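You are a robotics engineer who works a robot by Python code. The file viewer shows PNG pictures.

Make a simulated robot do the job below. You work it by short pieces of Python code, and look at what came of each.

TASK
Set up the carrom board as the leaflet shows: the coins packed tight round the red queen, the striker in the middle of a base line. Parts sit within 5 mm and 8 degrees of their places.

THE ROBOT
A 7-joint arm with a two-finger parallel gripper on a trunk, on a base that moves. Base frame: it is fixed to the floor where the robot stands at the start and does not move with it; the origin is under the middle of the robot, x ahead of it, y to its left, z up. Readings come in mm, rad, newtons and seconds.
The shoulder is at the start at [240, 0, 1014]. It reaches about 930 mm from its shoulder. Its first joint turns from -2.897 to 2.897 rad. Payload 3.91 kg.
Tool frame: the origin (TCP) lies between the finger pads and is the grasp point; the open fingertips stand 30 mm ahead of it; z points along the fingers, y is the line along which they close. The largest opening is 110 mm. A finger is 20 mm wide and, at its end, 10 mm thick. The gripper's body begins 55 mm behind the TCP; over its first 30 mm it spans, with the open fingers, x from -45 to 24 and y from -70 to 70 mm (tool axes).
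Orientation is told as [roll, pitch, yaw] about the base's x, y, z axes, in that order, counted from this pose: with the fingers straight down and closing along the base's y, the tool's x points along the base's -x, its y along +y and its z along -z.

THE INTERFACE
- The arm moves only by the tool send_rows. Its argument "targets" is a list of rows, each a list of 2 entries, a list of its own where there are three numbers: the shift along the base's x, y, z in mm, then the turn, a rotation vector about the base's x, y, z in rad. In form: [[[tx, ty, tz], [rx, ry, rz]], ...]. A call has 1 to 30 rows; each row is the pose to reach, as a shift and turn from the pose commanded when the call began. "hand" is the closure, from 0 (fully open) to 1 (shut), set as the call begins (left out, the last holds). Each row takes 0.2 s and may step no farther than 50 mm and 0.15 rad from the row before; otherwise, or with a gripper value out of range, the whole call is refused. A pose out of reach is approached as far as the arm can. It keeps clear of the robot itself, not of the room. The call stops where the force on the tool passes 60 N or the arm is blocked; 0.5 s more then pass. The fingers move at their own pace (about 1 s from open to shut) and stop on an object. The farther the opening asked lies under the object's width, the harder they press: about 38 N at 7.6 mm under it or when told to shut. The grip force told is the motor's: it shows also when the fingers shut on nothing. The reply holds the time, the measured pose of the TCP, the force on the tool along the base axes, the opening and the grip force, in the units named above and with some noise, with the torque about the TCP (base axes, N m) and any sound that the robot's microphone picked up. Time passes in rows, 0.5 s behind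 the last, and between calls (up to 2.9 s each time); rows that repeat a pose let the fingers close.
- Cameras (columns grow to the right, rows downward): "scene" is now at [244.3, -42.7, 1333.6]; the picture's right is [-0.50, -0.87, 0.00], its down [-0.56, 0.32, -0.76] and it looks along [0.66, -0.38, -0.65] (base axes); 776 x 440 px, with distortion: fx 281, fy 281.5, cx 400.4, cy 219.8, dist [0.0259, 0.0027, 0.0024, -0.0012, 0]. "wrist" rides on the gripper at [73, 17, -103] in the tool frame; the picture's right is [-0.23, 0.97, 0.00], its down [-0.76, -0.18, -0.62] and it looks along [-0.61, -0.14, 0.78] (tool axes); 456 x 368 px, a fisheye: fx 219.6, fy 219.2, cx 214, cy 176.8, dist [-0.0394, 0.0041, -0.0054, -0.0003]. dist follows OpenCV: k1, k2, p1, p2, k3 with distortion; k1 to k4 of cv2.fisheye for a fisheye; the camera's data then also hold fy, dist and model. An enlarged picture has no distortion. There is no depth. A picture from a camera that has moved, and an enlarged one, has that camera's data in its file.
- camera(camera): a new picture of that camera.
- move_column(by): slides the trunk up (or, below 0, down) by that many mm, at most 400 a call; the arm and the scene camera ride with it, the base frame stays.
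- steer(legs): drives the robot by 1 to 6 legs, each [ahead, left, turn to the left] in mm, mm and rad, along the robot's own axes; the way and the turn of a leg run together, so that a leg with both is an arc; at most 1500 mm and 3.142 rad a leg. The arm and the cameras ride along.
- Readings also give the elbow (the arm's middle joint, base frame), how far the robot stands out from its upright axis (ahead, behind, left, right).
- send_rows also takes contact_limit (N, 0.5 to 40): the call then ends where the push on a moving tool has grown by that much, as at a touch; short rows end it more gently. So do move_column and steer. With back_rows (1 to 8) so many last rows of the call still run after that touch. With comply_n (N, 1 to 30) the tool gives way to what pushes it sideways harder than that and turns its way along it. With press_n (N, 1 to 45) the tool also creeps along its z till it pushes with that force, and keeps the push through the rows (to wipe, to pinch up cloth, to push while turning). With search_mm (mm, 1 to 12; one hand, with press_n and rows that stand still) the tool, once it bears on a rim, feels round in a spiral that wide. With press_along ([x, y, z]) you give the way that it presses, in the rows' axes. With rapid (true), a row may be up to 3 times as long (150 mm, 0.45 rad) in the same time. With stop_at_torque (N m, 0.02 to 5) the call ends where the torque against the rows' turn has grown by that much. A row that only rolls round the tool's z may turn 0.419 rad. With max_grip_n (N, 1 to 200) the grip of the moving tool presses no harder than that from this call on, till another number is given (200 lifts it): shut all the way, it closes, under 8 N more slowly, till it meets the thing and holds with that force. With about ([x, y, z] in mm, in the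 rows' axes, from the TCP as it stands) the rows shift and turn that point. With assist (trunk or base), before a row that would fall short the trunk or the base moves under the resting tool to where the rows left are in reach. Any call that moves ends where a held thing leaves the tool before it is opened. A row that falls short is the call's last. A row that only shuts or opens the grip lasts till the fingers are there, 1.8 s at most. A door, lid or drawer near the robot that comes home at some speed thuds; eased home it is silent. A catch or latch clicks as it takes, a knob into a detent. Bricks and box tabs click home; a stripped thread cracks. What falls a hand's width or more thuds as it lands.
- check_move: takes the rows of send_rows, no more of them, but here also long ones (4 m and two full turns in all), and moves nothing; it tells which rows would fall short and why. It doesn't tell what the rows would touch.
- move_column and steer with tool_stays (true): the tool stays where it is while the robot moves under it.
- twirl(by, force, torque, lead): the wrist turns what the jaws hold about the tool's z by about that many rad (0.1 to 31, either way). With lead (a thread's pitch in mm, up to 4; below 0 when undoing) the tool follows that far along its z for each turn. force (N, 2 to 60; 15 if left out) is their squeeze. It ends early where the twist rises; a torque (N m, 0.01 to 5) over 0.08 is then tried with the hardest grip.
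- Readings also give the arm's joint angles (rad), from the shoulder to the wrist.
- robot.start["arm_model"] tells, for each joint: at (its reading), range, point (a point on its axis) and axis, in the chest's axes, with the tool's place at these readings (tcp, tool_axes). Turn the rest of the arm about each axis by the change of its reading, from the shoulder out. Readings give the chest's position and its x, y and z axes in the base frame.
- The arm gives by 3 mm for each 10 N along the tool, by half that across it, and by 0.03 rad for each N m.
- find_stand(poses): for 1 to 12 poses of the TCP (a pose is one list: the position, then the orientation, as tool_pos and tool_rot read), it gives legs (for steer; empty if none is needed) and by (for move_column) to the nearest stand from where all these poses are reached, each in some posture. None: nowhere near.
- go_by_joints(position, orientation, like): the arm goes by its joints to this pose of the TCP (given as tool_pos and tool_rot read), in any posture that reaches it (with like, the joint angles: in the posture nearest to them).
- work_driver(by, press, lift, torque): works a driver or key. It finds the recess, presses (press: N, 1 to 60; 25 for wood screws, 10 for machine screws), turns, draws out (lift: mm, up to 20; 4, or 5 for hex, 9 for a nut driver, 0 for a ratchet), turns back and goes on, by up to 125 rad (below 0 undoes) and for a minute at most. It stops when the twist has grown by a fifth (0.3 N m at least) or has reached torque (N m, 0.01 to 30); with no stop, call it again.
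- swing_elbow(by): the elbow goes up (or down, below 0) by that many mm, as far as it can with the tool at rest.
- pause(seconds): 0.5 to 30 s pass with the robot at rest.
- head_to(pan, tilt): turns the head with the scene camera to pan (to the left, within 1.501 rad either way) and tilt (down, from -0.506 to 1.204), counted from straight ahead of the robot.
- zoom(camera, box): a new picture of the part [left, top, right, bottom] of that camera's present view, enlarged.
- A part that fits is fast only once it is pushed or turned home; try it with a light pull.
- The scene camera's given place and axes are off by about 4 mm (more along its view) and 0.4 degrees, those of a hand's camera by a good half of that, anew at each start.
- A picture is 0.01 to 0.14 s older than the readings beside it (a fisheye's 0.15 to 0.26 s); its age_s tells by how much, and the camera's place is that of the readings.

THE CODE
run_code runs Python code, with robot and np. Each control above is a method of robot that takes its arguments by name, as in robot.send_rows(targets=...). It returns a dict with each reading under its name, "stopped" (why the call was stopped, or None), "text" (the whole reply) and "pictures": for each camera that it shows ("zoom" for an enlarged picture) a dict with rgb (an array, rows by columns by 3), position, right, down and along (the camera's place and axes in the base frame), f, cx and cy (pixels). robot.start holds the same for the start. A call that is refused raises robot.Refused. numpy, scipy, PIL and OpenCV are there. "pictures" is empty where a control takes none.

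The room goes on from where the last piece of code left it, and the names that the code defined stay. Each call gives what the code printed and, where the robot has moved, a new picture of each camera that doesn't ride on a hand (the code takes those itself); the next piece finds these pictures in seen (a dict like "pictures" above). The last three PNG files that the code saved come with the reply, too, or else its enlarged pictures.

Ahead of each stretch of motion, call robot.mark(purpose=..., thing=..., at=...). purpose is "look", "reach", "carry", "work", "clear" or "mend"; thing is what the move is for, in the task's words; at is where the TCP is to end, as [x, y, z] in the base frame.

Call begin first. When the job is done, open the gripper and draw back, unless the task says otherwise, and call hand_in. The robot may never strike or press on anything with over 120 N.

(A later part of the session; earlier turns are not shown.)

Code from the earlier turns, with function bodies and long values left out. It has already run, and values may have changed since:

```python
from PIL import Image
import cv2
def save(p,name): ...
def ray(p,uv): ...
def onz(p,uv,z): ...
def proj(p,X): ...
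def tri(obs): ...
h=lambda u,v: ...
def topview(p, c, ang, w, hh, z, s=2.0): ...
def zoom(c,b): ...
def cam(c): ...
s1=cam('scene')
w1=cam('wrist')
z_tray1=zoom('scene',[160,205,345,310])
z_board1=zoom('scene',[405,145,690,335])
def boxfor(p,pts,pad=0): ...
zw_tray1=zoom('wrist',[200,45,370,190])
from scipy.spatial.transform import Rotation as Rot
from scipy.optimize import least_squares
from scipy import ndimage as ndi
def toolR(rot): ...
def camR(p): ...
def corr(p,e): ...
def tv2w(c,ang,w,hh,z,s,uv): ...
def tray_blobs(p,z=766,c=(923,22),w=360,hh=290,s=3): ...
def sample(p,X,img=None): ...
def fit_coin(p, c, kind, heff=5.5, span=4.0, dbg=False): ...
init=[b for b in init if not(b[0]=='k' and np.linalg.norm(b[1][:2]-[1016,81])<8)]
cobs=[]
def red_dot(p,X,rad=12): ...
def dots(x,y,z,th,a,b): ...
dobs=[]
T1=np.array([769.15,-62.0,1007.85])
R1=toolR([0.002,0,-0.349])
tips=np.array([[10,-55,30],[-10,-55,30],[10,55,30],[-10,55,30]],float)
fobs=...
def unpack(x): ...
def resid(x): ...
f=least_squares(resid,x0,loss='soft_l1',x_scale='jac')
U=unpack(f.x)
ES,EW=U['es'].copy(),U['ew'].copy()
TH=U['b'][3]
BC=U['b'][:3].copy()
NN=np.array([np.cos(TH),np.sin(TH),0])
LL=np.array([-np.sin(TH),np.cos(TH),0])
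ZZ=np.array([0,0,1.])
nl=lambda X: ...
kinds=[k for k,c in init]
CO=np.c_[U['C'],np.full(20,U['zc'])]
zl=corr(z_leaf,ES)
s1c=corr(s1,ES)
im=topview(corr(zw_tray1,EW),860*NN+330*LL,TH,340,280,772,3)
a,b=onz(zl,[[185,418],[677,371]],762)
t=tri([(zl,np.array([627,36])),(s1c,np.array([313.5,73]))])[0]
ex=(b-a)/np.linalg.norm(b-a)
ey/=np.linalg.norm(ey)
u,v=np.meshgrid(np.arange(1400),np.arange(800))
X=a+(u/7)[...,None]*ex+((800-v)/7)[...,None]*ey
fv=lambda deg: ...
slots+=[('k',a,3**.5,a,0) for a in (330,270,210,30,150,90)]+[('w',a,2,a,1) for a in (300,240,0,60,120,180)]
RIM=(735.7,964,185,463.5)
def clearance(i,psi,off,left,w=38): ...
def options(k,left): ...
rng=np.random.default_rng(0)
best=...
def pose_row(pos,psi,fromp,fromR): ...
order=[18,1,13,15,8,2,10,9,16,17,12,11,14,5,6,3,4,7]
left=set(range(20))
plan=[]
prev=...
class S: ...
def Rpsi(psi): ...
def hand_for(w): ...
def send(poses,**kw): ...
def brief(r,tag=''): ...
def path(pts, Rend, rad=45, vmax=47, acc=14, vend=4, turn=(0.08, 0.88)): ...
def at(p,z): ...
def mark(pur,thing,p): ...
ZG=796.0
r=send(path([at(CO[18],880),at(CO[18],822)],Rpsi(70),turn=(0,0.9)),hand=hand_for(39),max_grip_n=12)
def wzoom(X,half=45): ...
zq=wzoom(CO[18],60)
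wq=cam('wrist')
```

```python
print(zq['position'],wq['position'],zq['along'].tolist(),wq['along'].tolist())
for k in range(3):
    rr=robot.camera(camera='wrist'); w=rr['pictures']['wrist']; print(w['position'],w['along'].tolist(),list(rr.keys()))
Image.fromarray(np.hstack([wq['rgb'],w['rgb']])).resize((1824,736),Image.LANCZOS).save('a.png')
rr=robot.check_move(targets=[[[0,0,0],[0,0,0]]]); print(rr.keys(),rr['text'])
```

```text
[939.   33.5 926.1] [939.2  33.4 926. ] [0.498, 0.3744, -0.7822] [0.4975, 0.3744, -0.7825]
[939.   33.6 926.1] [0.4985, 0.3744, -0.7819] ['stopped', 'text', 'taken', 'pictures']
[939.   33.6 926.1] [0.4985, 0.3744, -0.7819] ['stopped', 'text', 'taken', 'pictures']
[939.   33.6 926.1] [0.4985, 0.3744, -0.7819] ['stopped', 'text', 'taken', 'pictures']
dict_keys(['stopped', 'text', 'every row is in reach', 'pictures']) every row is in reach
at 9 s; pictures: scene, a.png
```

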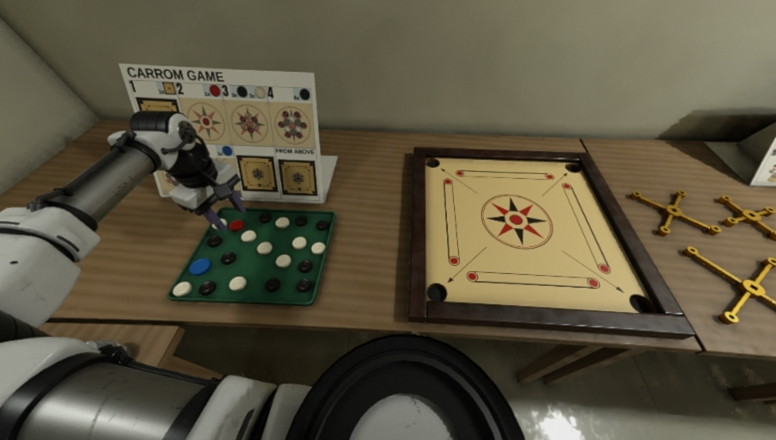

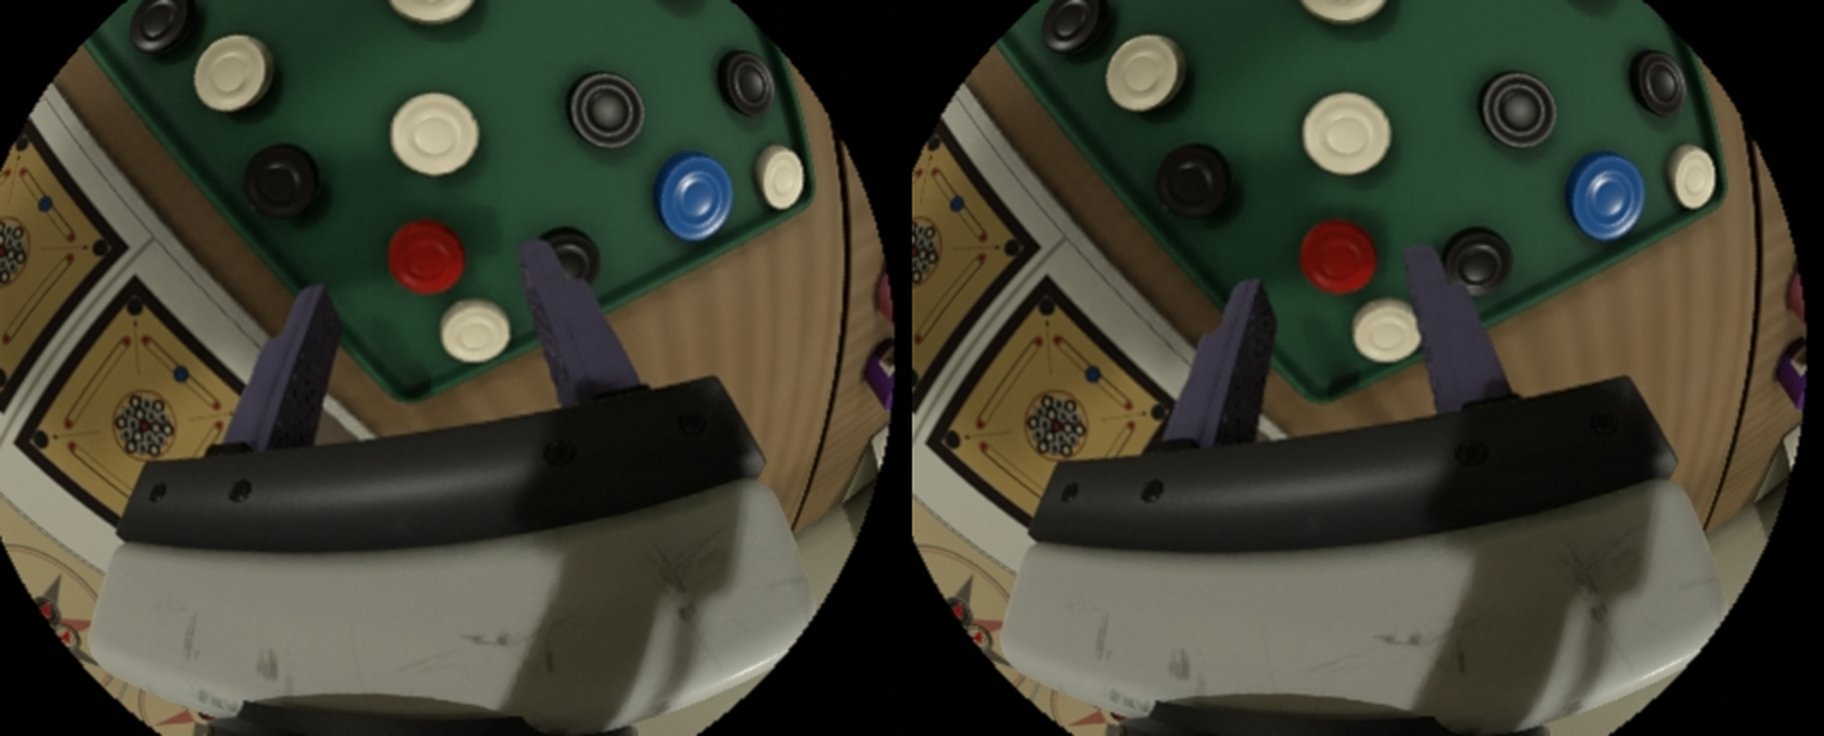

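```python
wq2=w
p=S.pos.copy()
poses=[(at(p,z),S.R) for z in (817,812,807,802,799,797.5,796.5,795.5,794.7,794,793.3,792.6,791.9,791.2,790.5)]
cmdR=S.R
r=send(poses,contact_limit=3); brief(r); print(r['text'])
```

```text
t 12.2 pos [999.8  78.  794.8] err [0. 0. 0.] rot [-0.004, 0.001, 1.221] F [-0.5 -0.4 -0.1] w 38.2 0.0 stop stopped in row 15: the force on the tool changed by as much as was asked; the commanded pose now lies on the row's line, as far along as the tool got []
t: 12.2
tool_pos: [999.8, 78.0, 794.8]
tool_rot: [-0.004, 0.001, 0.88]
contact_force: [-0.5, -0.4, -0.1]
wrist_torque: [-0.03, -0.01, -0.01]
grip_width: 38.2
finger_force: 0.0
joint angles: [-1.553, 1.663, 1.714, 1.503, -1.677, -1.433, -1.166]
elbow: [648.7, 142.2, 1043.9]
joints allow a turn about the tool's z of: [4.014, -1.92]
trunk travel left (down, up): [-530.0, 152.0]
robot x, y, heading: [259.2, -94.3, -0.346]
stands out: [697.0, 340.0, 463.0, 340.0]
chest position: [392.5, -142.9, 1015.6]
chest axes: [[0.9396, -0.3423, 0.0], [0.3423, 0.9396, 0.0], [0.0, 0.0, 1.0]]
head pan, tilt: [0.052, 0.901]
stopped in row 15: the force on the tool changed by as much as was asked; the commanded pose now lies on the row's line, as far along as the tool got
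at 12 s; pictures: scene
```

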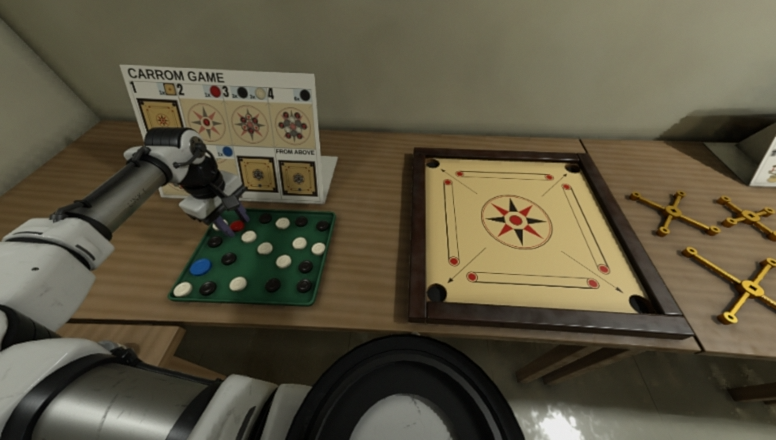

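```python
S.pos=at(CO[18],794.8); S.R=cmdR
def send(poses,**kw):
    rows=[[list(map(float,p-S.pos)),list(map(float,Rot.from_matrix(R@S.R.T).as_rotvec()))] for p,R in poses]
    r=robot.send_rows(targets=rows,**kw); S.r=r
    if r['stopped']:
        m=np.array(r['tool_pos'],float); pts=[(S.pos,S.R)]+list(poses); best=None
        for (a,Ra),(b,Rb) in zip(pts[:-1],pts[1:]):
            t=np.clip((m-a)@(b-a)/max((b-a)@(b-a),1e-9),0,1); q=a+t*(b-a); d=np.linalg.norm(q-m)
            if best is None or d<best[0]: best=(d,q,Rot.from_rotvec(t*Rot.from_matrix(Rb@Ra.T).as_rotvec()).as_matrix()@Ra)
        S.pos,S.R=best[1],best[2]
    else: S.pos=np.array(poses[-1][0],float); S.R=poses[-1][1]
    S.log.append((S.pos.copy(),r['text']))
    return r
zq3=wzoom(CO[18],45); wq3=cam('wrist')
Image.fromarray(np.clip(zq3['rgb']*1.5,0,255).astype(np.uint8)).resize((912,912),Image.LANCZOS).save('a.png')
for i in (18,7,6,13,17): 
    print(i,CO[i],fit_coin(corr(zq3,EW),CO[i],kinds[i]),fit_coin(corr(wq3,EW),CO[i],kinds[i]))
def szoom(X,half):
    s=corr(cam('scene'),ES)
    return zoom('scene',boxfor(s,[np.array(X)+half*fv(a) for a in range(0,360,30)]))
sq=szoom(CO[18],50); Image.fromarray(np.clip(sq['rgb']*1.5,0,255).astype(np.uint8)).save('b.png')
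Rt=toolR(r['tool_rot']); print(Rt.T@(wq3['position']-r['tool_pos']),np.round(Rt.T@camR(wq3),4).tolist())
```

```text
18 [1000.09   77.66  768.52] (array([998.35,  78.75, 768.52]), np.float64(14.53878173140107), np.float64(0.8020833333333334), np.float64(0.1456701589069499)) (array([998.4 ,  78.31, 768.52]), np.float64(14.570380688854208), np.float64(0.6666666666666666), np.float64(0.15983999124977866))
7 [1014.96  115.51  768.52] (array([1013.31,  116.01,  768.52]), np.float64(14.695318979139305), np.float64(0.6354166666666666), np.float64(0.06634433434171973)) (array([1013.45,  115.55,  768.52]), np.float64(14.630007858924975), np.float64(0.6041666666666666), np.float64(0.2388226448353111))
6 [958.9   49.79 768.52] (array([957.63,  51.07, 768.52]), np.float64(15.012610496368355), np.float64(0.53125), np.float64(0.12036162122428322)) (array([958.32,  51.18, 768.52]), np.float64(14.46586267406397), np.float64(1.0), np.float64(0.1903402693654136))
13 [910.3   89.28 768.52] None (array([910.27,  90.42, 768.52]), np.float64(14.261258670178574), np.float64(0.9791666666666666), np.float64(0.24124682512550374))
17 [1005.11   13.79  768.52] None (array([1004.16,   15.51,  768.52]), np.float64(14.263016028734508), np.float64(0.875), np.float64(0.19991104700489892))
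[  73.24   17.76 -101.4 ] [[-0.2262, -0.7625, -0.6062], [0.9741, -0.1774, -0.1403], [-0.0005, -0.6222, 0.7829]]
at 12 s; pictures: a.png, b.png
```

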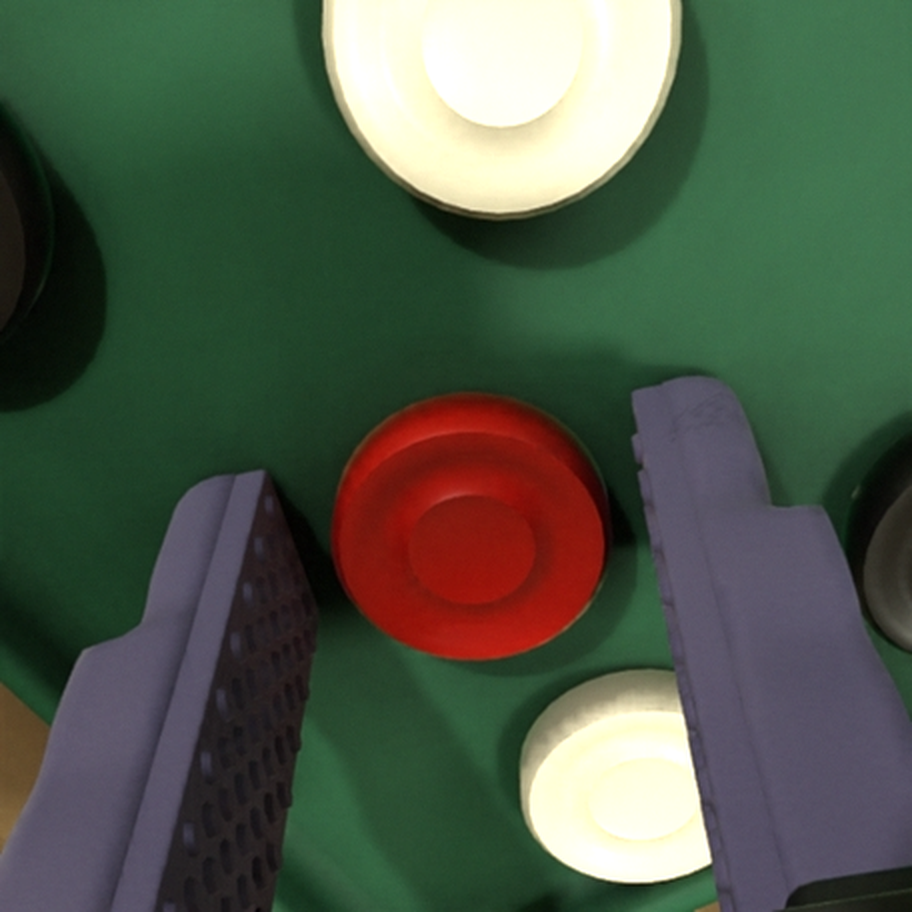

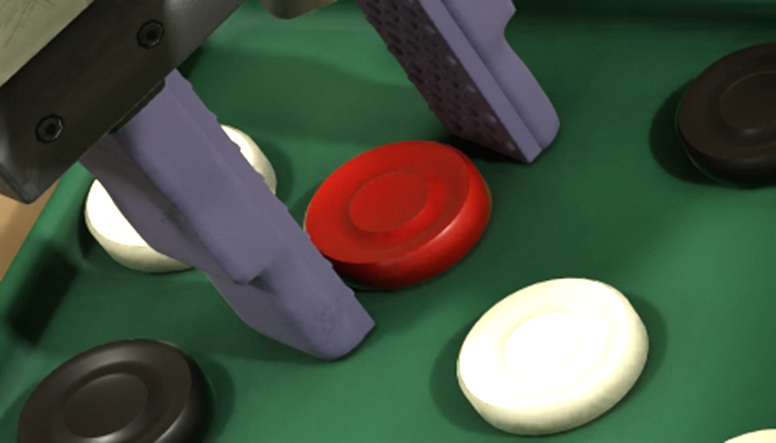

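```python
r=send([(at(S.pos,795.5),S.R)]*4,hand=1.0); brief(r,'grip')
wg=cam('wrist')
assert 25<r['grip_width']<32
mark('carry','red queen',at(BC,809))
r=send(path([at(S.pos,880),at(BC,880),at(BC,823)],Rpsi(0))); brief(r,'hover'); print(r['text'])
zb=wzoom(BC,75); wb=cam('wrist'); sb=szoom(BC,110)
Image.fromarray(zb['rgb']).resize((912,912),Image.LANCZOS).save('a.png')
Image.fromarray(wb['rgb']).resize((912,736),Image.LANCZOS).save('b.png')
Image.fromarray(sb['rgb']).save('c.png')
Rt=toolR(r['tool_rot']); print(Rt.T@(wb['position']-r['tool_pos']),np.round(Rt.T@camR(wb),4).tolist())
```

```text
grip t 14.1 pos [1000.    78.2  794.8] err [-0.09  0.54 -0.7 ] rot [-0.004, 0.003, 1.222] F [-0.3 -0.3  0. ] w 29.1 11.1 stop None []
hover t 18.6 pos [ 820.9 -566.4  821. ] err [ 0.51  0.79 -2.  ] rot [-0.003, -0.003, -0.001] F [0.4 0.8 0.2] w 29.1 10.8 stop None []
t: 18.6
tool_pos: [820.9, -566.4, 821.0]
tool_rot: [-0.003, -0.003, -0.342]
contact_force: [0.4, 0.8, 0.2]
wrist_torque: [0.0, -0.01, -0.02]
grip_width: 29.1
finger_force: 10.8
joint angles: [-0.36, 1.733, 1.679, 1.758, -1.71, -1.433, -1.388]
elbow: [840.9, -208.1, 1069.4]
joints allow a turn about the tool's z of: [4.363, -1.745]
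trunk travel left (down, up): [-530.0, 152.0]
robot x, y, heading: [259.2, -94.3, -0.346]
stands out: [733.0, 340.0, 340.0, 340.0]
chest position: [391.2, -142.8, 1016.2]
chest axes: [[0.9396, -0.3423, 0.0], [0.3423, 0.9396, 0.0], [0.0, 0.0, 1.0]]
head pan, tilt: [0.052, 0.901]
[  74.34   15.57 -103.17] [[-0.2269, -0.7627, -0.6057], [0.9739, -0.1767, -0.1422], [0.0014, -0.6221, 0.783]]
at 19 s; pictures: scene, a.png, b.png, c.png
```

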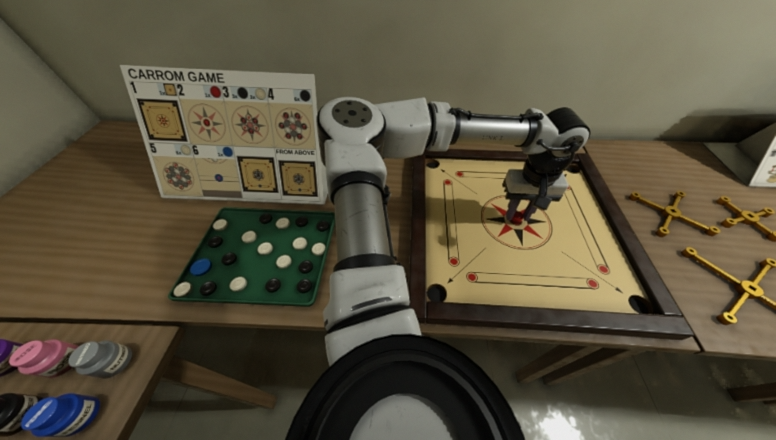

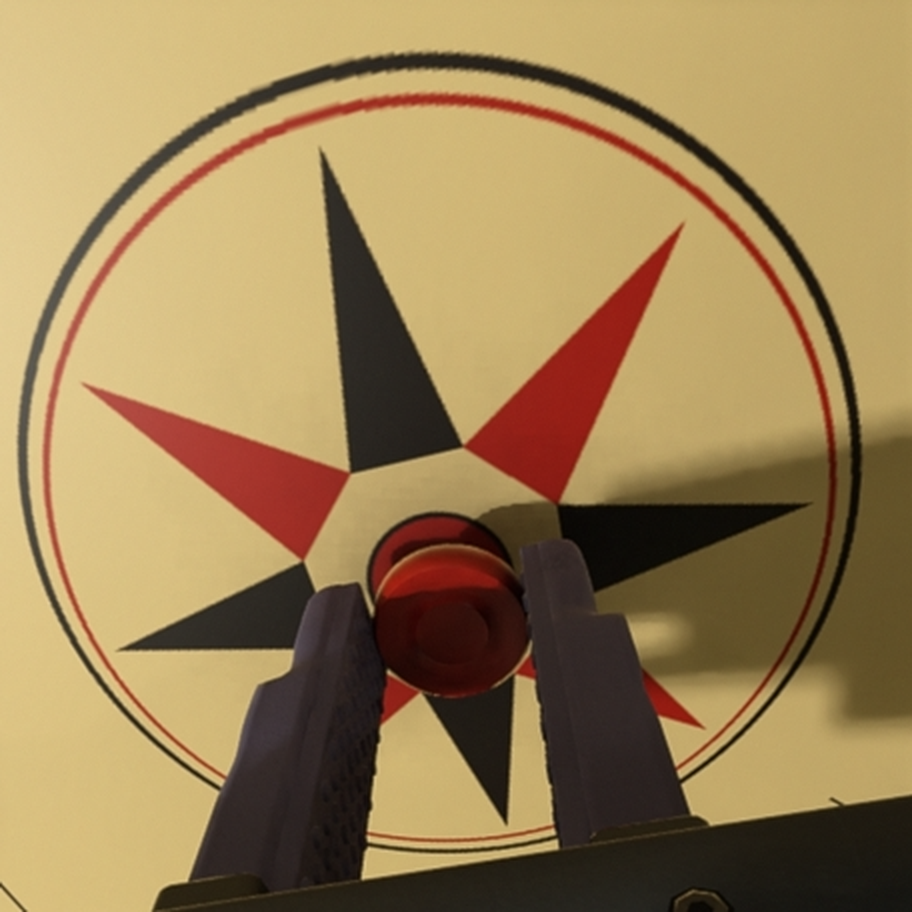

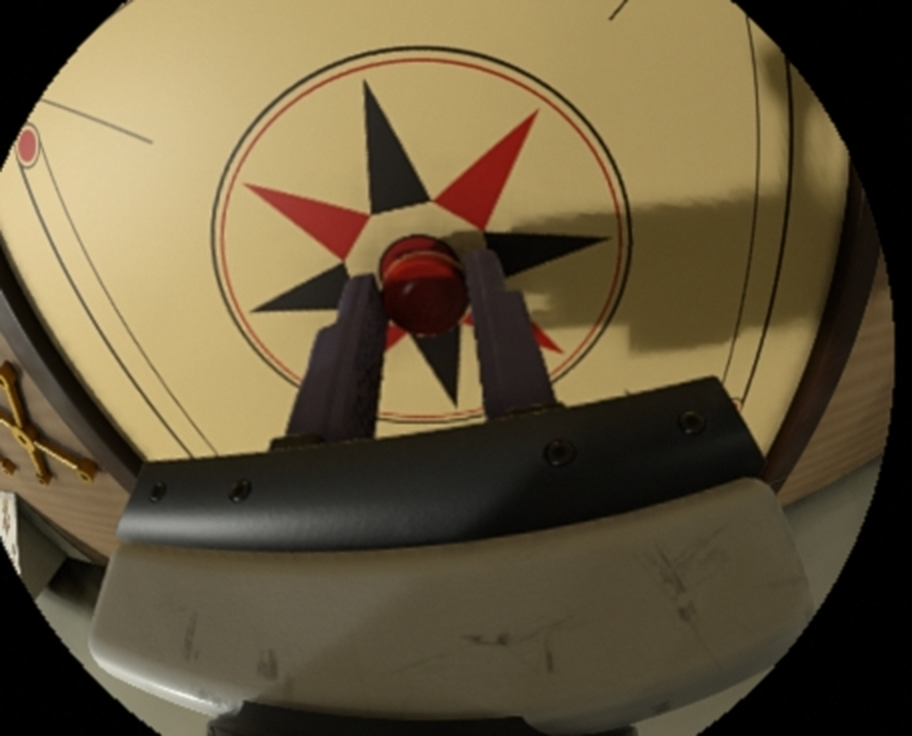

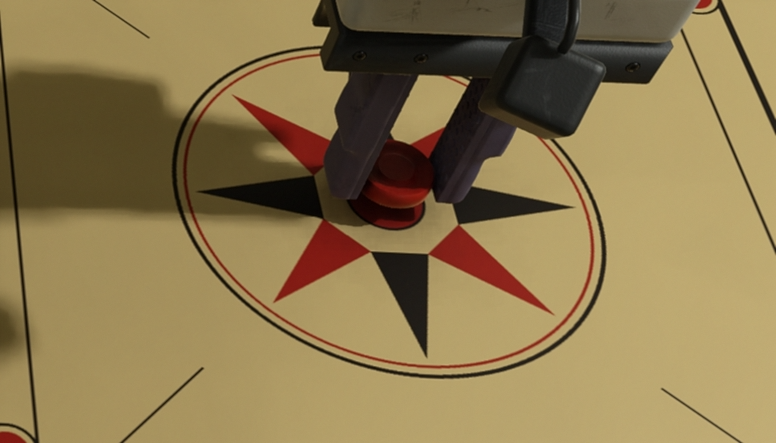

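```python
def ring_pts(p,c,R=82.6):
    th=np.linspace(0,2*np.pi,180,endpoint=False); Uv=np.stack([np.cos(th),np.sin(th),0*th],1)
    c=np.array(c,float)
    for sp in (6,2.5):
        t=np.arange(-sp,sp+.01,.1)
        Sx=sample(p,c+Uv[:,None,:]*(R+t)[None,:,None]); ok=~np.isnan(Sx).any((1,2)); Sx=np.nan_to_num(Sx)
        m=Sx[...,0]; ms=ndi.gaussian_filter1d(m,5,axis=1,mode='nearest'); i=ms.argmin(1); k=np.arange(180)
        ok&=(i>14)&(i<len(t)-15); i=np.clip(i,15,len(t)-16)
        a,b=Sx[k,i-15],Sx[k,i+15]; lo=np.minimum(a[:,0],b[:,0])
        ok&=(ms[k,i]<0.8*lo)&(lo>60)&(np.abs(a[:,0]-b[:,0])<0.25*lo)&(b[:,0]>1.2*b[:,2])
        tt=np.zeros(180)
        for j in k[ok]:
            w=np.clip(lo[j]*.95-m[j,i[j]-15:i[j]+16],0,None); tt[j]=(w*t[i[j]-15:i[j]+16]).sum()/w.sum()
        P=(c+Uv*(R+tt)[:,None])[ok]
        f=least_squares(lambda x:np.linalg.norm(P[:,:2]-x[:2],axis=1)-x[2],[c[0],c[1],R],loss='cauchy',f_scale=.3)
        c[:2]=f.x[:2]; R=f.x[2]
    g=np.abs(f.fun)<.6
    return c,R,P[g],np.std(f.fun[g])
zb2=wzoom(BC,80); wb2=cam('wrist'); sb2=szoom(BC,100)
for n,p in (('z_board1',corr(z_board1,ES)),('sb',corr(sb,ES)),('sb2',corr(sb2,ES)),('zb',corr(zb,EW)),('wb',corr(wb,EW)),('zb2',corr(zb2,EW)),('wb2',corr(wb2,EW))):
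    c,R,P,sd=ring_pts(p,BC); print(n,c,round(R,2),len(P),round(sd,2),p['position'])
MR=np.array([[-0.2269,-0.7626,-0.6058],[0.9739,-0.1775,-0.1413],[0.0002,-0.6221,0.783]]); MR=Rot.from_matrix(MR).as_matrix(); MP=np.array([73.18,17.21,-103.32])
def tcp_of(p):
    R=camR(p)@MR.T; return p['position']-R@MP,R
T,R=tcp_of(zb2); print(T,S.pos)
zh=wzoom(T-[0,0,26],28)
im=topview(corr(zh,EW),T,TH,60,60,T[2]-26,14); im=np.clip(im*1.5,0,255).astype(np.uint8); cv2.circle(im,(420,420),210,(0,255,255),1)
Image.fromarray(im).save('a.png')
```

```text
z_board1 [ 820.44 -567.17  778.61] 82.4 173 0.06 [ 497.94 -174.12 1312.31]
sb [ 820.13 -567.31  778.61] 82.34 143 0.04 [ 498.04 -174.22 1313.81]
sb2 [ 820.1  -567.4   778.61] 82.38 143 0.03 [ 498.04 -174.22 1313.81]
zb [ 818.37 -569.49  778.61] 80.33 152 0.05 [ 757.47 -525.66  919.91]
wb [ 817.92 -569.6   778.61] 80.2 136 0.1 [ 757.47 -525.66  919.91]
zb2 [ 818.37 -569.48  778.61] 80.31 152 0.05 [ 757.47 -525.66  919.91]
wb2 [ 817.91 -569.6   778.61] 80.2 137 0.1 [ 757.47 -525.66  919.91]
[ 819.2  -567.66  820.85] [ 820.39 -567.19  823.  ]
at 19 s; pictures: a.png
```

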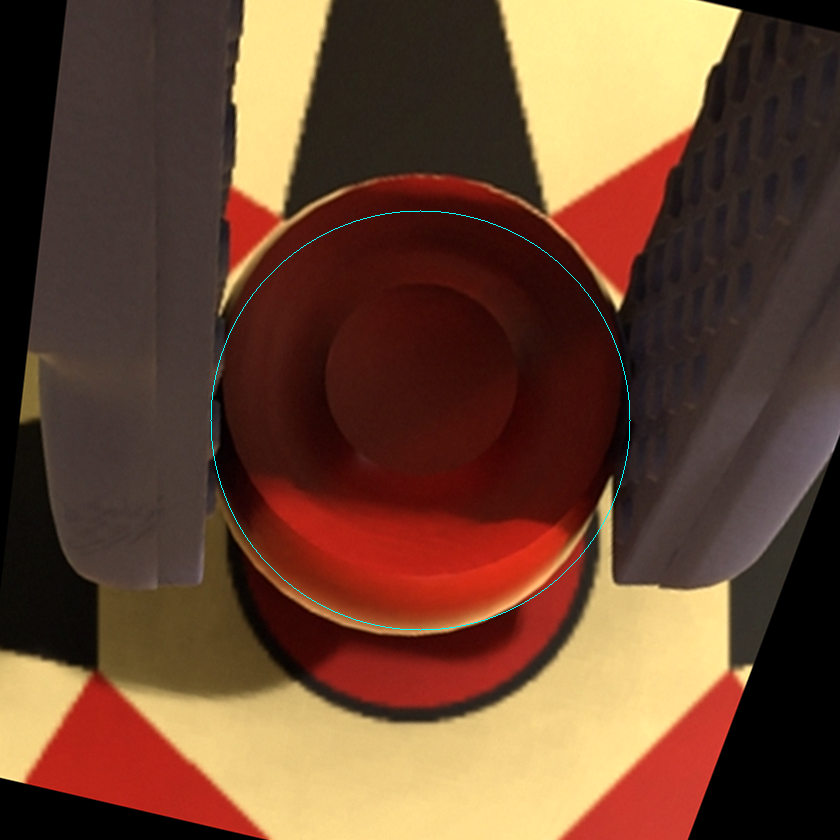

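```python
def sh(p,d=-0.5):
    q=dict(p); q['cx']=p['cx']+d; q['cy']=p['cy']+d; return q
for d in (-0.5,0,0.5):
    print(d,[ (ring_pts(corr(sh(p,d),EW),BC)[:2]) for p in (zb2,wb2)])
```

```text
-0.5 [(array([ 818.71, -569.45,  778.61]), np.float64(80.42840802646369)), (array([ 818.57, -569.49,  778.61]), np.float64(80.32433765729542))]
0 [(array([ 818.37, -569.48,  778.61]), np.float64(80.31372717555709)), (array([ 817.91, -569.6 ,  778.61]), np.float64(80.1990214833088))]
0.5 [(array([ 818.03, -569.52,  778.61]), np.float64(80.19971616912402)), (array([ 817.26, -569.71,  778.61]), np.float64(80.0781105578481))]
at 19 s; pictures: none, as the robot has not moved
```

```python
def corr(p,e):
    R=camR(p); R2=R@Rot.from_rotvec(e[3:6]).as_matrix()
    q=dict(p); q['position']=p['position']+R@e[:3]; q['right'],q['down'],q['along']=R2.T; q['cx']=p['cx']-.5; q['cy']=p['cy']-.5
    return q
cobs2=list(cobs)
for vi,p in ((3,wq2),(4,wq3)):
    pc=corr(p,EW)
    for i in range(19):
        f_=fit_coin(pc,CO[i],kinds[i])
        if f_ and f_[2]>0.6 and f_[3]<0.3: cobs2.append((vi,p,i,proj(pc,f_[0])[0])); print(vi,i,kinds[i],f_[0]-CO[i],np.round(f_[1:],2))
robs=[]
for vi,p,e in ((1,z_board1,ES),(1,sb2,ES),(5,zb2,EW)):
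    pc=corr(p,e); robs.append((vi,p,proj(pc,ring_pts(pc,BC)[2][::8])))
def unpack(x):
    return dict(es=x[:6],ew=x[6:12],b=x[12:18],zc=x[18],tz=x[19],tw=x[20],dT=x[21:24],C=x[24:64].reshape(20,2),ev=x[64:70],pad=x[70],RR=x[71],dv=x[72:84].reshape(4,3))
Tc1,Rc1=tcp_of(w1)
def resid(x):
    u=unpack(x); out=[]
    def P(vi,p): return corr(p,u['es']+u['ev']) if vi==0 else corr(p,u['es']) if vi==1 else corr(p,u['ew']+np.r_[u['dv'][vi-2],0,0,0])
    def mm(p,X,uv): return (proj(p,X)[0]-uv)*((X-p['position'])@p['along'])/p['f']
    D=dots(*u['b'])
    for vi,p,i,uv in cobs2: out+=list(mm(P(vi,p),np.r_[u['C'][i],u['zc']],uv)/0.3)
    for vi,p,i,uv in dobs: out+=list(mm(P(vi,p),D[i],uv)/0.2)
    for vi,p,uv in robs: out+=list((np.linalg.norm(onz(P(vi,p),uv,u['b'][2])-u['b'][:3],axis=1)-u['RR'])/0.15)
    for c,p,i,uv in fobs:
        t=tips[i]*[u['tw']/10,1+u['pad']/55,u['tz']/30]
        out+=list(mm(P(1 if c=='s' else 2,p),Tc1+u['dT']+Rc1@t,uv)/0.3)
    out+=list(u['es']/[3,3,6,.006,.006,.006])+list(u['ew']/[2,2,3.5,.004,.004,.004])+[(u['tz']-30)/.5,(u['tw']-10)/.5,u['pad']/1.5]+list(u['dT']/.4)+list(u['ev']/[.5,.5,.3,.0005,.0005,.0005])+list(u['dv'].ravel()/0.4)
    return np.array(out)
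f2=least_squares(resid,np.r_[f.x,0,82.4,np.zeros(12)],loss='soft_l1',x_scale='jac'); U2=unpack(f2.x)
SD=unpack(np.sqrt(np.diag(np.linalg.inv(f2.jac.T@f2.jac+1e-6*np.eye(84)))))
for k in U2:
    if k!='C': print(k,np.round(U2[k],4).tolist(),np.round(SD[k],4).tolist())
print(np.std(f2.fun),f2.fun[-50:]); print((U2['C']-U['C']).T)
```

```text
3 6 w [-0.31  2.23  0.  ] [14.69  1.    0.15]
3 7 w [-0.05  2.03  0.  ] [14.8   0.72  0.22]
3 8 w [-0.26  1.99  0.  ] [14.76  0.65  0.12]
3 9 k [-0.51  2.63  0.  ] [14.65  0.77  0.21]
3 13 k [-0.35  2.65  0.  ] [14.6   0.99  0.2 ]
3 14 k [-0.22  2.36  0.  ] [14.47  0.72  0.27]
3 17 k [0.05 2.1  0.  ] [14.53  0.92  0.25]
4 6 w [-0.5   1.79  0.  ] [14.47  1.    0.19]
4 7 w [-1.4  0.7  0. ] [14.7   0.6   0.24]
4 8 w [-0.72  3.05  0.  ] [14.66  0.9   0.16]
4 13 k [-0.06  1.6   0.  ] [14.28  0.98  0.24]
4 14 k [-0.55  0.75  0.  ] [14.4   0.83  0.23]
4 17 k [-0.83  2.18  0.  ] [14.27  0.88  0.2 ]
4 18 r [-1.6   1.16  0.  ] [14.61  0.69  0.16]
es [0.0397, 0.3968, 3.639, -0.0026, 0.0018, -0.0096] [0.7028, 0.74, 0.8552, 0.0005, 0.001, 0.0011]
ew [0.0357, -1.1106, 1.6726, 0.0017, -0.0013, -0.0009] [0.4859, 0.7029, 0.7349, 0.0006, 0.0009, 0.0011]
b [820.459, -571.9137, 777.6395, -0.3403, 158.7343, 123.4223] [0.9998, 0.9203, 0.8639, 0.0013, 0.237, 0.1871]
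zc 767.9573 0.838
tz 29.791 0.5469
tw 9.6623 0.1403
dT [-0.8888, -0.2591, 0.129] [0.5449, 0.4216, 0.4232]
ev [0.1229, 0.0369, -0.6432, -0.0001, 0.0002, 0.0] [0.3452, 0.3083, 0.301, 0.0004, 0.0004, 0.0003]
pad 1.0381 0.2062
RR 83.0149 0.1289
dv [[0.0863, -0.3878, 0.0203], [-0.2832, -0.75, 0.8989], [-0.1447, 0.2305, -0.0538], [0.4039, 2.0788, -0.5014]] [[0.3812, 0.4677, 0.3687], [0.3545, 0.4481, 0.578], [0.3409, 0.4029, 0.3622], [0.5834, 0.6951, 0.5643]]
0.5369141997186908 [ 0.3   0.21  0.36  0.37  0.29  0.32  0.61  0.39  0.1   0.32  0.28  0.54  0.13  0.51  0.01  0.13  0.61 -0.43  0.3  -1.6   0.02 -0.56  0.48  0.43
 -0.33 -0.21 -0.42 -0.68  0.69 -2.22 -0.65  0.32  0.25  0.07 -2.14 -0.15  0.42  0.    0.22 -0.97  0.05 -0.71 -1.87  2.25 -0.36  0.58 -0.13  1.01
  5.2  -1.25]
[[  -0.59   -0.62   -0.29   -0.02   -0.05    0.07    0.26    0.71    0.55   -0.63   -0.71   -0.79   -0.44   -0.14    0.32    0.4     0.56    0.93
     0.22 -300.95]
 [   1.22    0.43   -0.21    0.12   -0.67   -0.42    0.45    0.91   -0.1     0.89   -0.1    -0.58   -0.57    0.76    0.99   -0.8    -0.41    0.12
     0.57  783.35]]
at 19 s; pictures: none, as the robot has not moved
```

```python
ES,EW=U2['es'].copy(),U2['ew'].copy(); RR=83.0; ZC=U2['zc']
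CO[:19,:2]=U2['C'][:19]; CO[19,:2]+=[-0.3,1.0]; CO[:,2]=ZC
BC=U2['b'][:3].copy(); BL=U2['b'][4]
def moved(p,d):
    q=dict(p); q['position']=p['position']+d; return q
def locate(p):
    # shift of the camera that puts the printed ring where it belongs
    d=np.zeros(3)
    for it in range(2):
        q=moved(p,d); c,R,P,sd=ring_pts(q,BC,RR)
        d=BC+(q['position']-c)*RR/R-p['position']
    return moved(p,d),d,len(P),sd
def coin_top(p,c,span=4,radii=(6.8,14.0),ret=False):
    # centre of the rings on a coin's upper face; c = guess on that face
    s=10; W=2*(max(radii)+span+2); im=topview(p,c,TH,W,W,c[2],s).astype(np.float32)
    g=cv2.GaussianBlur(np.log(im+12),(0,0),1.5)
    gx=cv2.Sobel(g,cv2.CV_32F,1,0); gy=cv2.Sobel(g,cv2.CV_32F,0,1)
    a=(gx*gx-gy*gy).sum(-1); b=(2*gx*gy).sum(-1); m=(gx*gx+gy*gy).sum(-1); m=m+np.percentile(m,60)
    a/=m; b/=m
    n=int((max(radii)+1.5)*s); u,v=np.meshgrid(np.arange(-n,n+1),np.arange(-n,n+1)); rr=np.hypot(u,v)/s; an=np.arctan2(v,u)
    w=sum(np.exp(-(rr-r0)**2/2/0.15**2)/r0 for r0 in radii); w/=w.sum()
    sc=cv2.matchTemplate(a.astype(np.float32),(w*np.cos(2*an)).astype(np.float32),cv2.TM_CCORR)+cv2.matchTemplate(b.astype(np.float32),(w*np.sin(2*an)).astype(np.float32),cv2.TM_CCORR)
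    j,i=np.unravel_index(sc.argmax(),sc.shape)
    X=tv2w(c,TH,W,W,c[2],s,(i+n,j+n))
    if ret:
        o=np.clip(255*(im/255)**0.6,0,255).astype(np.uint8)
        for r0 in radii:
            for t in np.arange(0,6.28,.2): cv2.circle(o,(int(round(i+n+r0*s*np.cos(t))),int(round(j+n+r0*s*np.sin(t)))),1,(0,255,255),-1)
        return X,float(sc.max()),o
    return X,float(sc.max())
T,R=tcp_of(zb2); pl,d,n,sd=locate(corr(zb2,EW)); print(d,n,sd)
ims=[]
for p in (zb2,zh):
    X,sc,o=coin_top(corr(p,EW),T-[0,0,22.5],ret=True); print(X-T,sc,'to go',BC+[0,0,8]-(X+d)); ims.append(o)
for p,i in ((zq,6),(zq,7),(wq3,13),(wq3,17)):
    X,sc,o=coin_top(corr(p,EW),CO[i]+[0,0,4],ret=True); print(X-CO[i],sc,fit_coin(corr(p,EW),CO[i],kinds[i])[0]-CO[i]); ims.append(o)
Image.fromarray(np.vstack([np.hstack(ims[:3]),np.hstack(ims[3:])])).save('a.png')
print(tcp_of(wg)[0],tcp_of(wq3)[0],tcp_of(wq2)[0])
```

```text
[ 1.33 -0.37  1.66] 152 0.03097314240146704
[  0.55  -1.15 -22.5 ] 0.5875115394592285 to go [ -0.62  -2.74 -14.38]
[  0.61  -1.28 -22.5 ] 0.7518711686134338 to go [ -0.68  -2.61 -14.38]
[-0.12  0.26  4.  ] 0.8432577848434448 [-0.11  0.33  0.  ]
[0.04 0.41 4.  ] 0.7500356435775757 [0.39 0.86 0.  ]
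[ 1.54 -1.93  4.  ] 0.7443759441375732 [-0.35  0.27  0.  ]
[-0.78  0.49  4.  ] 0.5479733943939209 [-0.22  0.04  0.  ]
[999.31  78.24 793.65] [999.28  78.41 792.89] [999.36  78.72 822.91]
at 19 s; pictures: a.png
```

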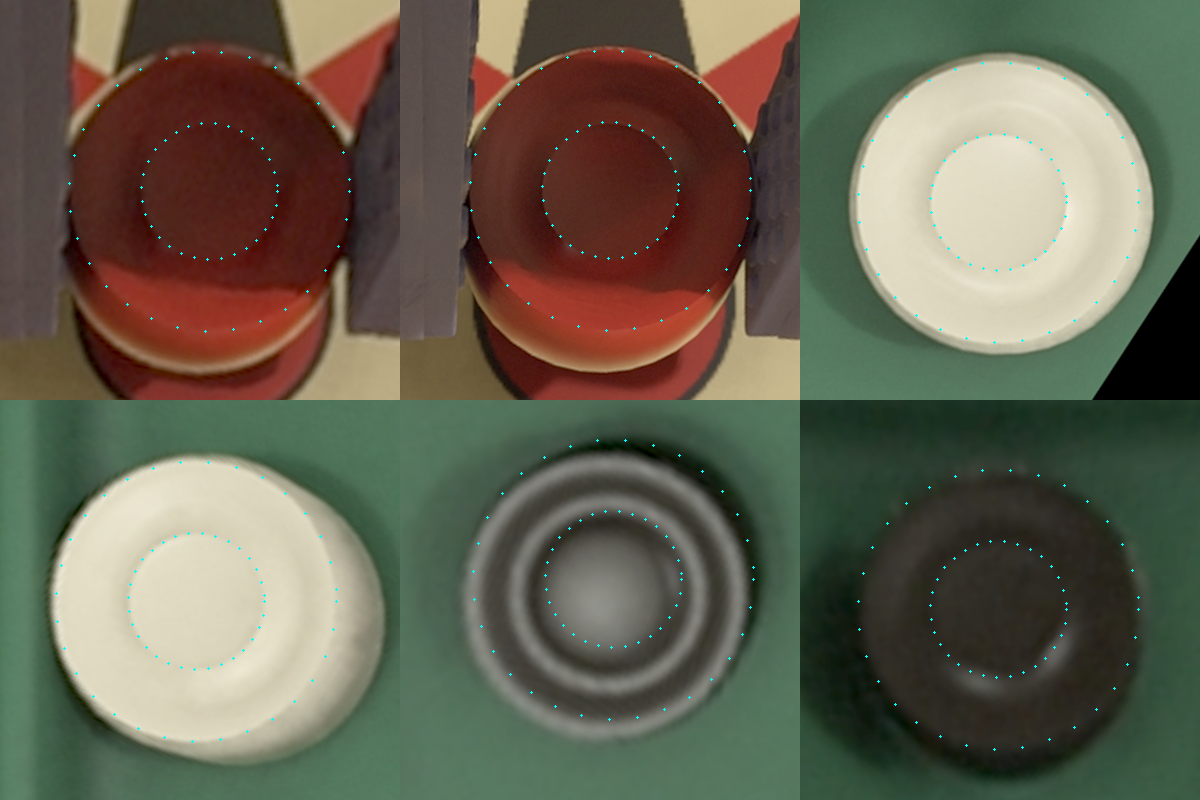

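```python
p=S.pos+[-0.65,-2.7,0]; print(p)
mark('carry','red queen',at(p,808.6))
poses=[(at(p,z),S.R) for z in (819,814.5,811.5,810,809,808.3,807.7,807.2)]
r=send(poses,contact_limit=2.5); brief(r)
def look_board(half=80):
    z=wzoom(BC,half); pl,d,n,sd=locate(corr(z,EW)); T,R=tcp_of(z)
    return pl,d,T,R,n,sd
pl,d,T,R,n,sd=look_board(); print(d,n,sd,T,S.pos)
zh=wzoom(T-[0,0,26],28); X,sc,o=coin_top(moved(corr(zh,EW),d),BC+[0,0,8],ret=True); print(X-BC,sc,X-d-T, tcp_of(zh)[0])
Image.fromarray(o).save('a.png')
sb=szoom(BC,40); Image.fromarray(np.clip(sb['rgb']*1.4,0,255).astype(np.uint8)).save('b.png')
```

```text
[ 819.74 -569.89  823.  ]
 t 20.8 pos [ 819.1 -570.1  808.9] err [-0.64 -0.21  0.  ] rot [-0.003, -0.003, -0.001] F [ 0.6 -0.3  0.3] w 29.1 11.4 stop stopped in row 8: the force on the tool changed by as much as was asked; the commanded pose now lies on the row's line, as far along as the tool got []
[-0.03 -1.15  0.43] 131 0.025463495854628773 [ 819.31 -568.96  806.98] [ 819.74 -569.89  808.9 ]
[-0.96  0.87  8.  ] 0.7311403751373291 [  0.21  -0.93 -21.77] [ 819.31 -568.96  806.98]
at 21 s; pictures: scene, a.png, b.png
```

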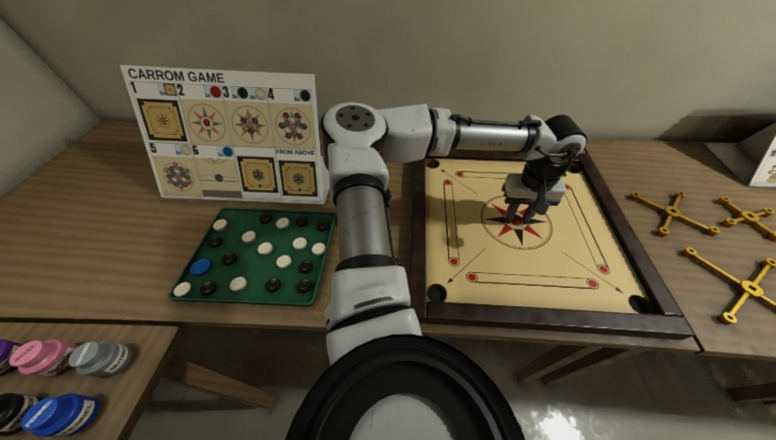

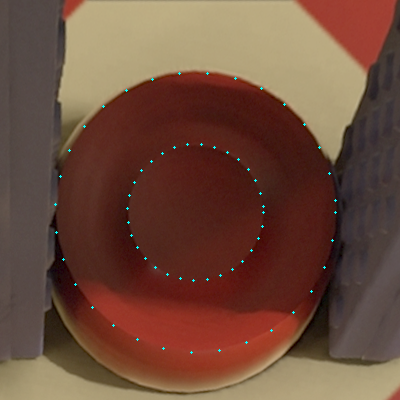

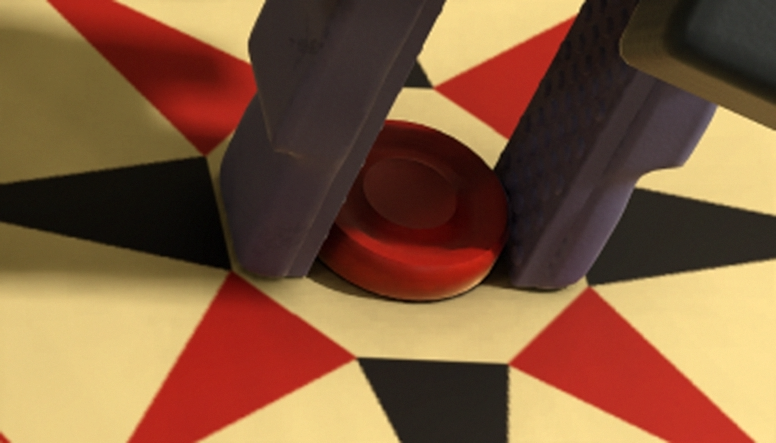

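```python
r=send([(S.pos+[0.9,-0.9,-0.3],S.R)]); brief(r)
pl,d,T,R,n,sd=look_board(); print(d,n,sd,T+d,S.pos)
X,sc=coin_top(pl,BC+[0,0,8]); print(X-BC,sc,X-d-T)
NAME={'w':'white coin','k':'black coin','r':'red queen','b':'striker'}
def pickpos(k):
    i,pp,ps,off,cl=plan[k]; return at(CO[i]+off*fv(pp),ZG)
if np.linalg.norm((X-BC)[:2])<1.0:
    mark('clear','red queen',at(S.pos,860))
    r=send([(S.pos,S.R)],hand=hand_for(39)); brief(r,'open')
    assert r['grip_width']>34
    g=pickpos(1); mark('reach','white coin',g)
    r=send(path([at(S.pos,880),at(g,880),at(g,812)],Rpsi(plan[1][1]))); brief(r,'over')
    z=wzoom(CO[1],35); T,R=tcp_of(z); print(T,fit_coin(corr(z,EW),CO[1],'w'),CO[1])
    Image.fromarray(z['rgb']).save('a.png')
    sb=szoom(BC,90); pl,d,n,sd=locate(corr(sb,ES)); print(d,n,sd)
    Image.fromarray(topview(pl,BC,TH,180,180,BC[2]+8,5)).save('b.png'); X,sc=coin_top(pl,BC+[0,0,8]); print(X-BC,sc)
```

```text
t 21.1 pos [ 820.8 -569.2  808.5] err [ 0.16  1.59 -0.1 ] rot [-0.003, -0.003, -0.001] F [-0.8  0.  -0.2] w 29.1 11.0 stop None []
[-0.18 -0.22  0.28] 132 0.04138887485551452 [ 819.25 -570.25  807.39] [ 820.64 -570.79  808.6 ]
[-1.06  0.91  8.  ] 0.612865686416626 [  0.16  -0.76 -21.75]
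at 21 s; pictures: scene, 077_zoom.png
```

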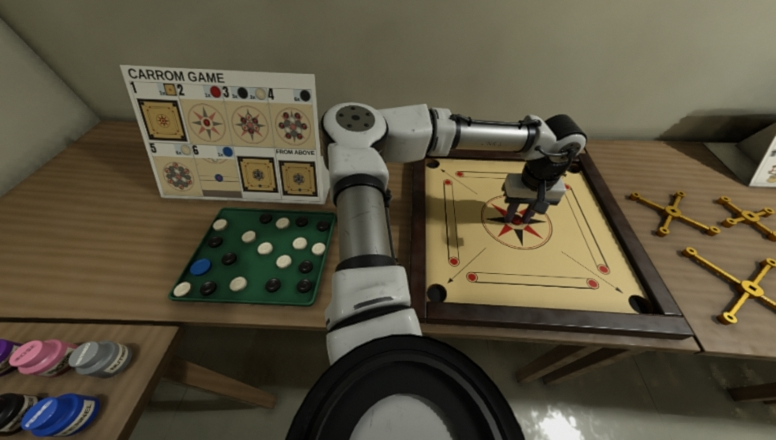

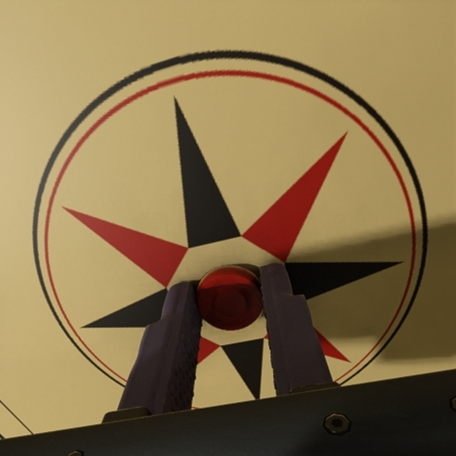

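```python
for k in range(2):
    pl,d,T,R,n,sd=look_board(); print(d,n,sd,T+d,S.pos)
    X,sc=coin_top(pl,BC+[0,0,8]); print(X-BC,sc,X-d-T)
sb=szoom(BC,90); pl,d,n,sd=locate(corr(sb,ES)); print(d,n,sd)
sb=szoom(BC,35); X,sc,o=coin_top(moved(corr(sb,ES),d),BC+[0,0,8],ret=True); print(X-BC,sc)
Image.fromarray(o).save('a.png')
```

```text
[-0.18 -0.22  0.28] 132 0.04099820300105524 [ 819.25 -570.24  807.38] [ 820.64 -570.79  808.6 ]
[-1.06  0.91  8.  ] 0.6006737947463989 [  0.16  -0.76 -21.75]
[-0.18 -0.22  0.28] 132 0.04128292939388384 [ 819.25 -570.25  807.39] [ 820.64 -570.79  808.6 ]
[-1.06  0.91  8.  ] 0.6024280786514282 [  0.16  -0.76 -21.75]
[-0.08 -0.13 -0.03] 138 0.060969677475134085
[0.14 0.69 8.  ] 0.606846272945404
at 21 s; pictures: a.png
```

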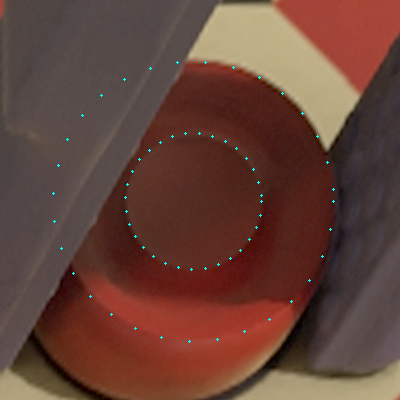

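```python
mark('clear','red queen',at(S.pos,860))
r=send([(S.pos,S.R)],hand=hand_for(39)); brief(r,'open')
pl,d,T,R,n,sd=look_board(); X,sc=coin_top(pl,BC+[0,0,8]); print(T+d,X-BC,sc)
assert r['grip_width']>34
g=pickpos(1); mark('reach','white coin',g)
ps=path([at(S.pos,880),at(g,880),at(g,812)],Rpsi(plan[1][1])); print(len(ps))
r=send(ps); brief(r,'over')
z=wzoom(CO[1],35); T,R=tcp_of(z); print(T,fit_coin(corr(z,EW),CO[1],'w'),CO[1])
Image.fromarray(z['rgb']).save('a.png')
sb=szoom(BC,90); pl,d,n,sd=locate(corr(sb,ES)); print(d,n,sd)
Image.fromarray(topview(pl,BC,TH,180,180,BC[2],5)).save('b.png'); X,sc=coin_top(pl,BC+[0,0,8]); print(X-BC,sc)
```

```text
open t 21.9 pos [ 819.7 -569.8  809. ] err [-0.94  0.99  0.4 ] rot [-0.003, -0.003, -0.001] F [0.6 1.2 0.1] w 39.2 0.1 stop None []
[ 820.03 -571.3   807.39] [-0.42 -0.28  8.  ] 0.5571756362915039
20
over t 26.3 pos [843.4  66.4 811. ] err [ 0.03  0.01 -1.  ] rot [-0.003, -0.001, -0.001] F [-0.6  0.7  0. ] w 39.2 0.0 stop None []
[841.82  67.23 809.93] (array([840.76,  69.89, 767.96]), np.float64(15.068916515637607), np.float64(0.34375), np.float64(0.32912682360747886)) [840.54  67.4  767.96]
[-0.3   0.07  0.14] 180 0.035948478394585
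[-0.29 -0.22  8.  ] 0.8182803392410278
at 26 s; pictures: scene, a.png, b.png
```

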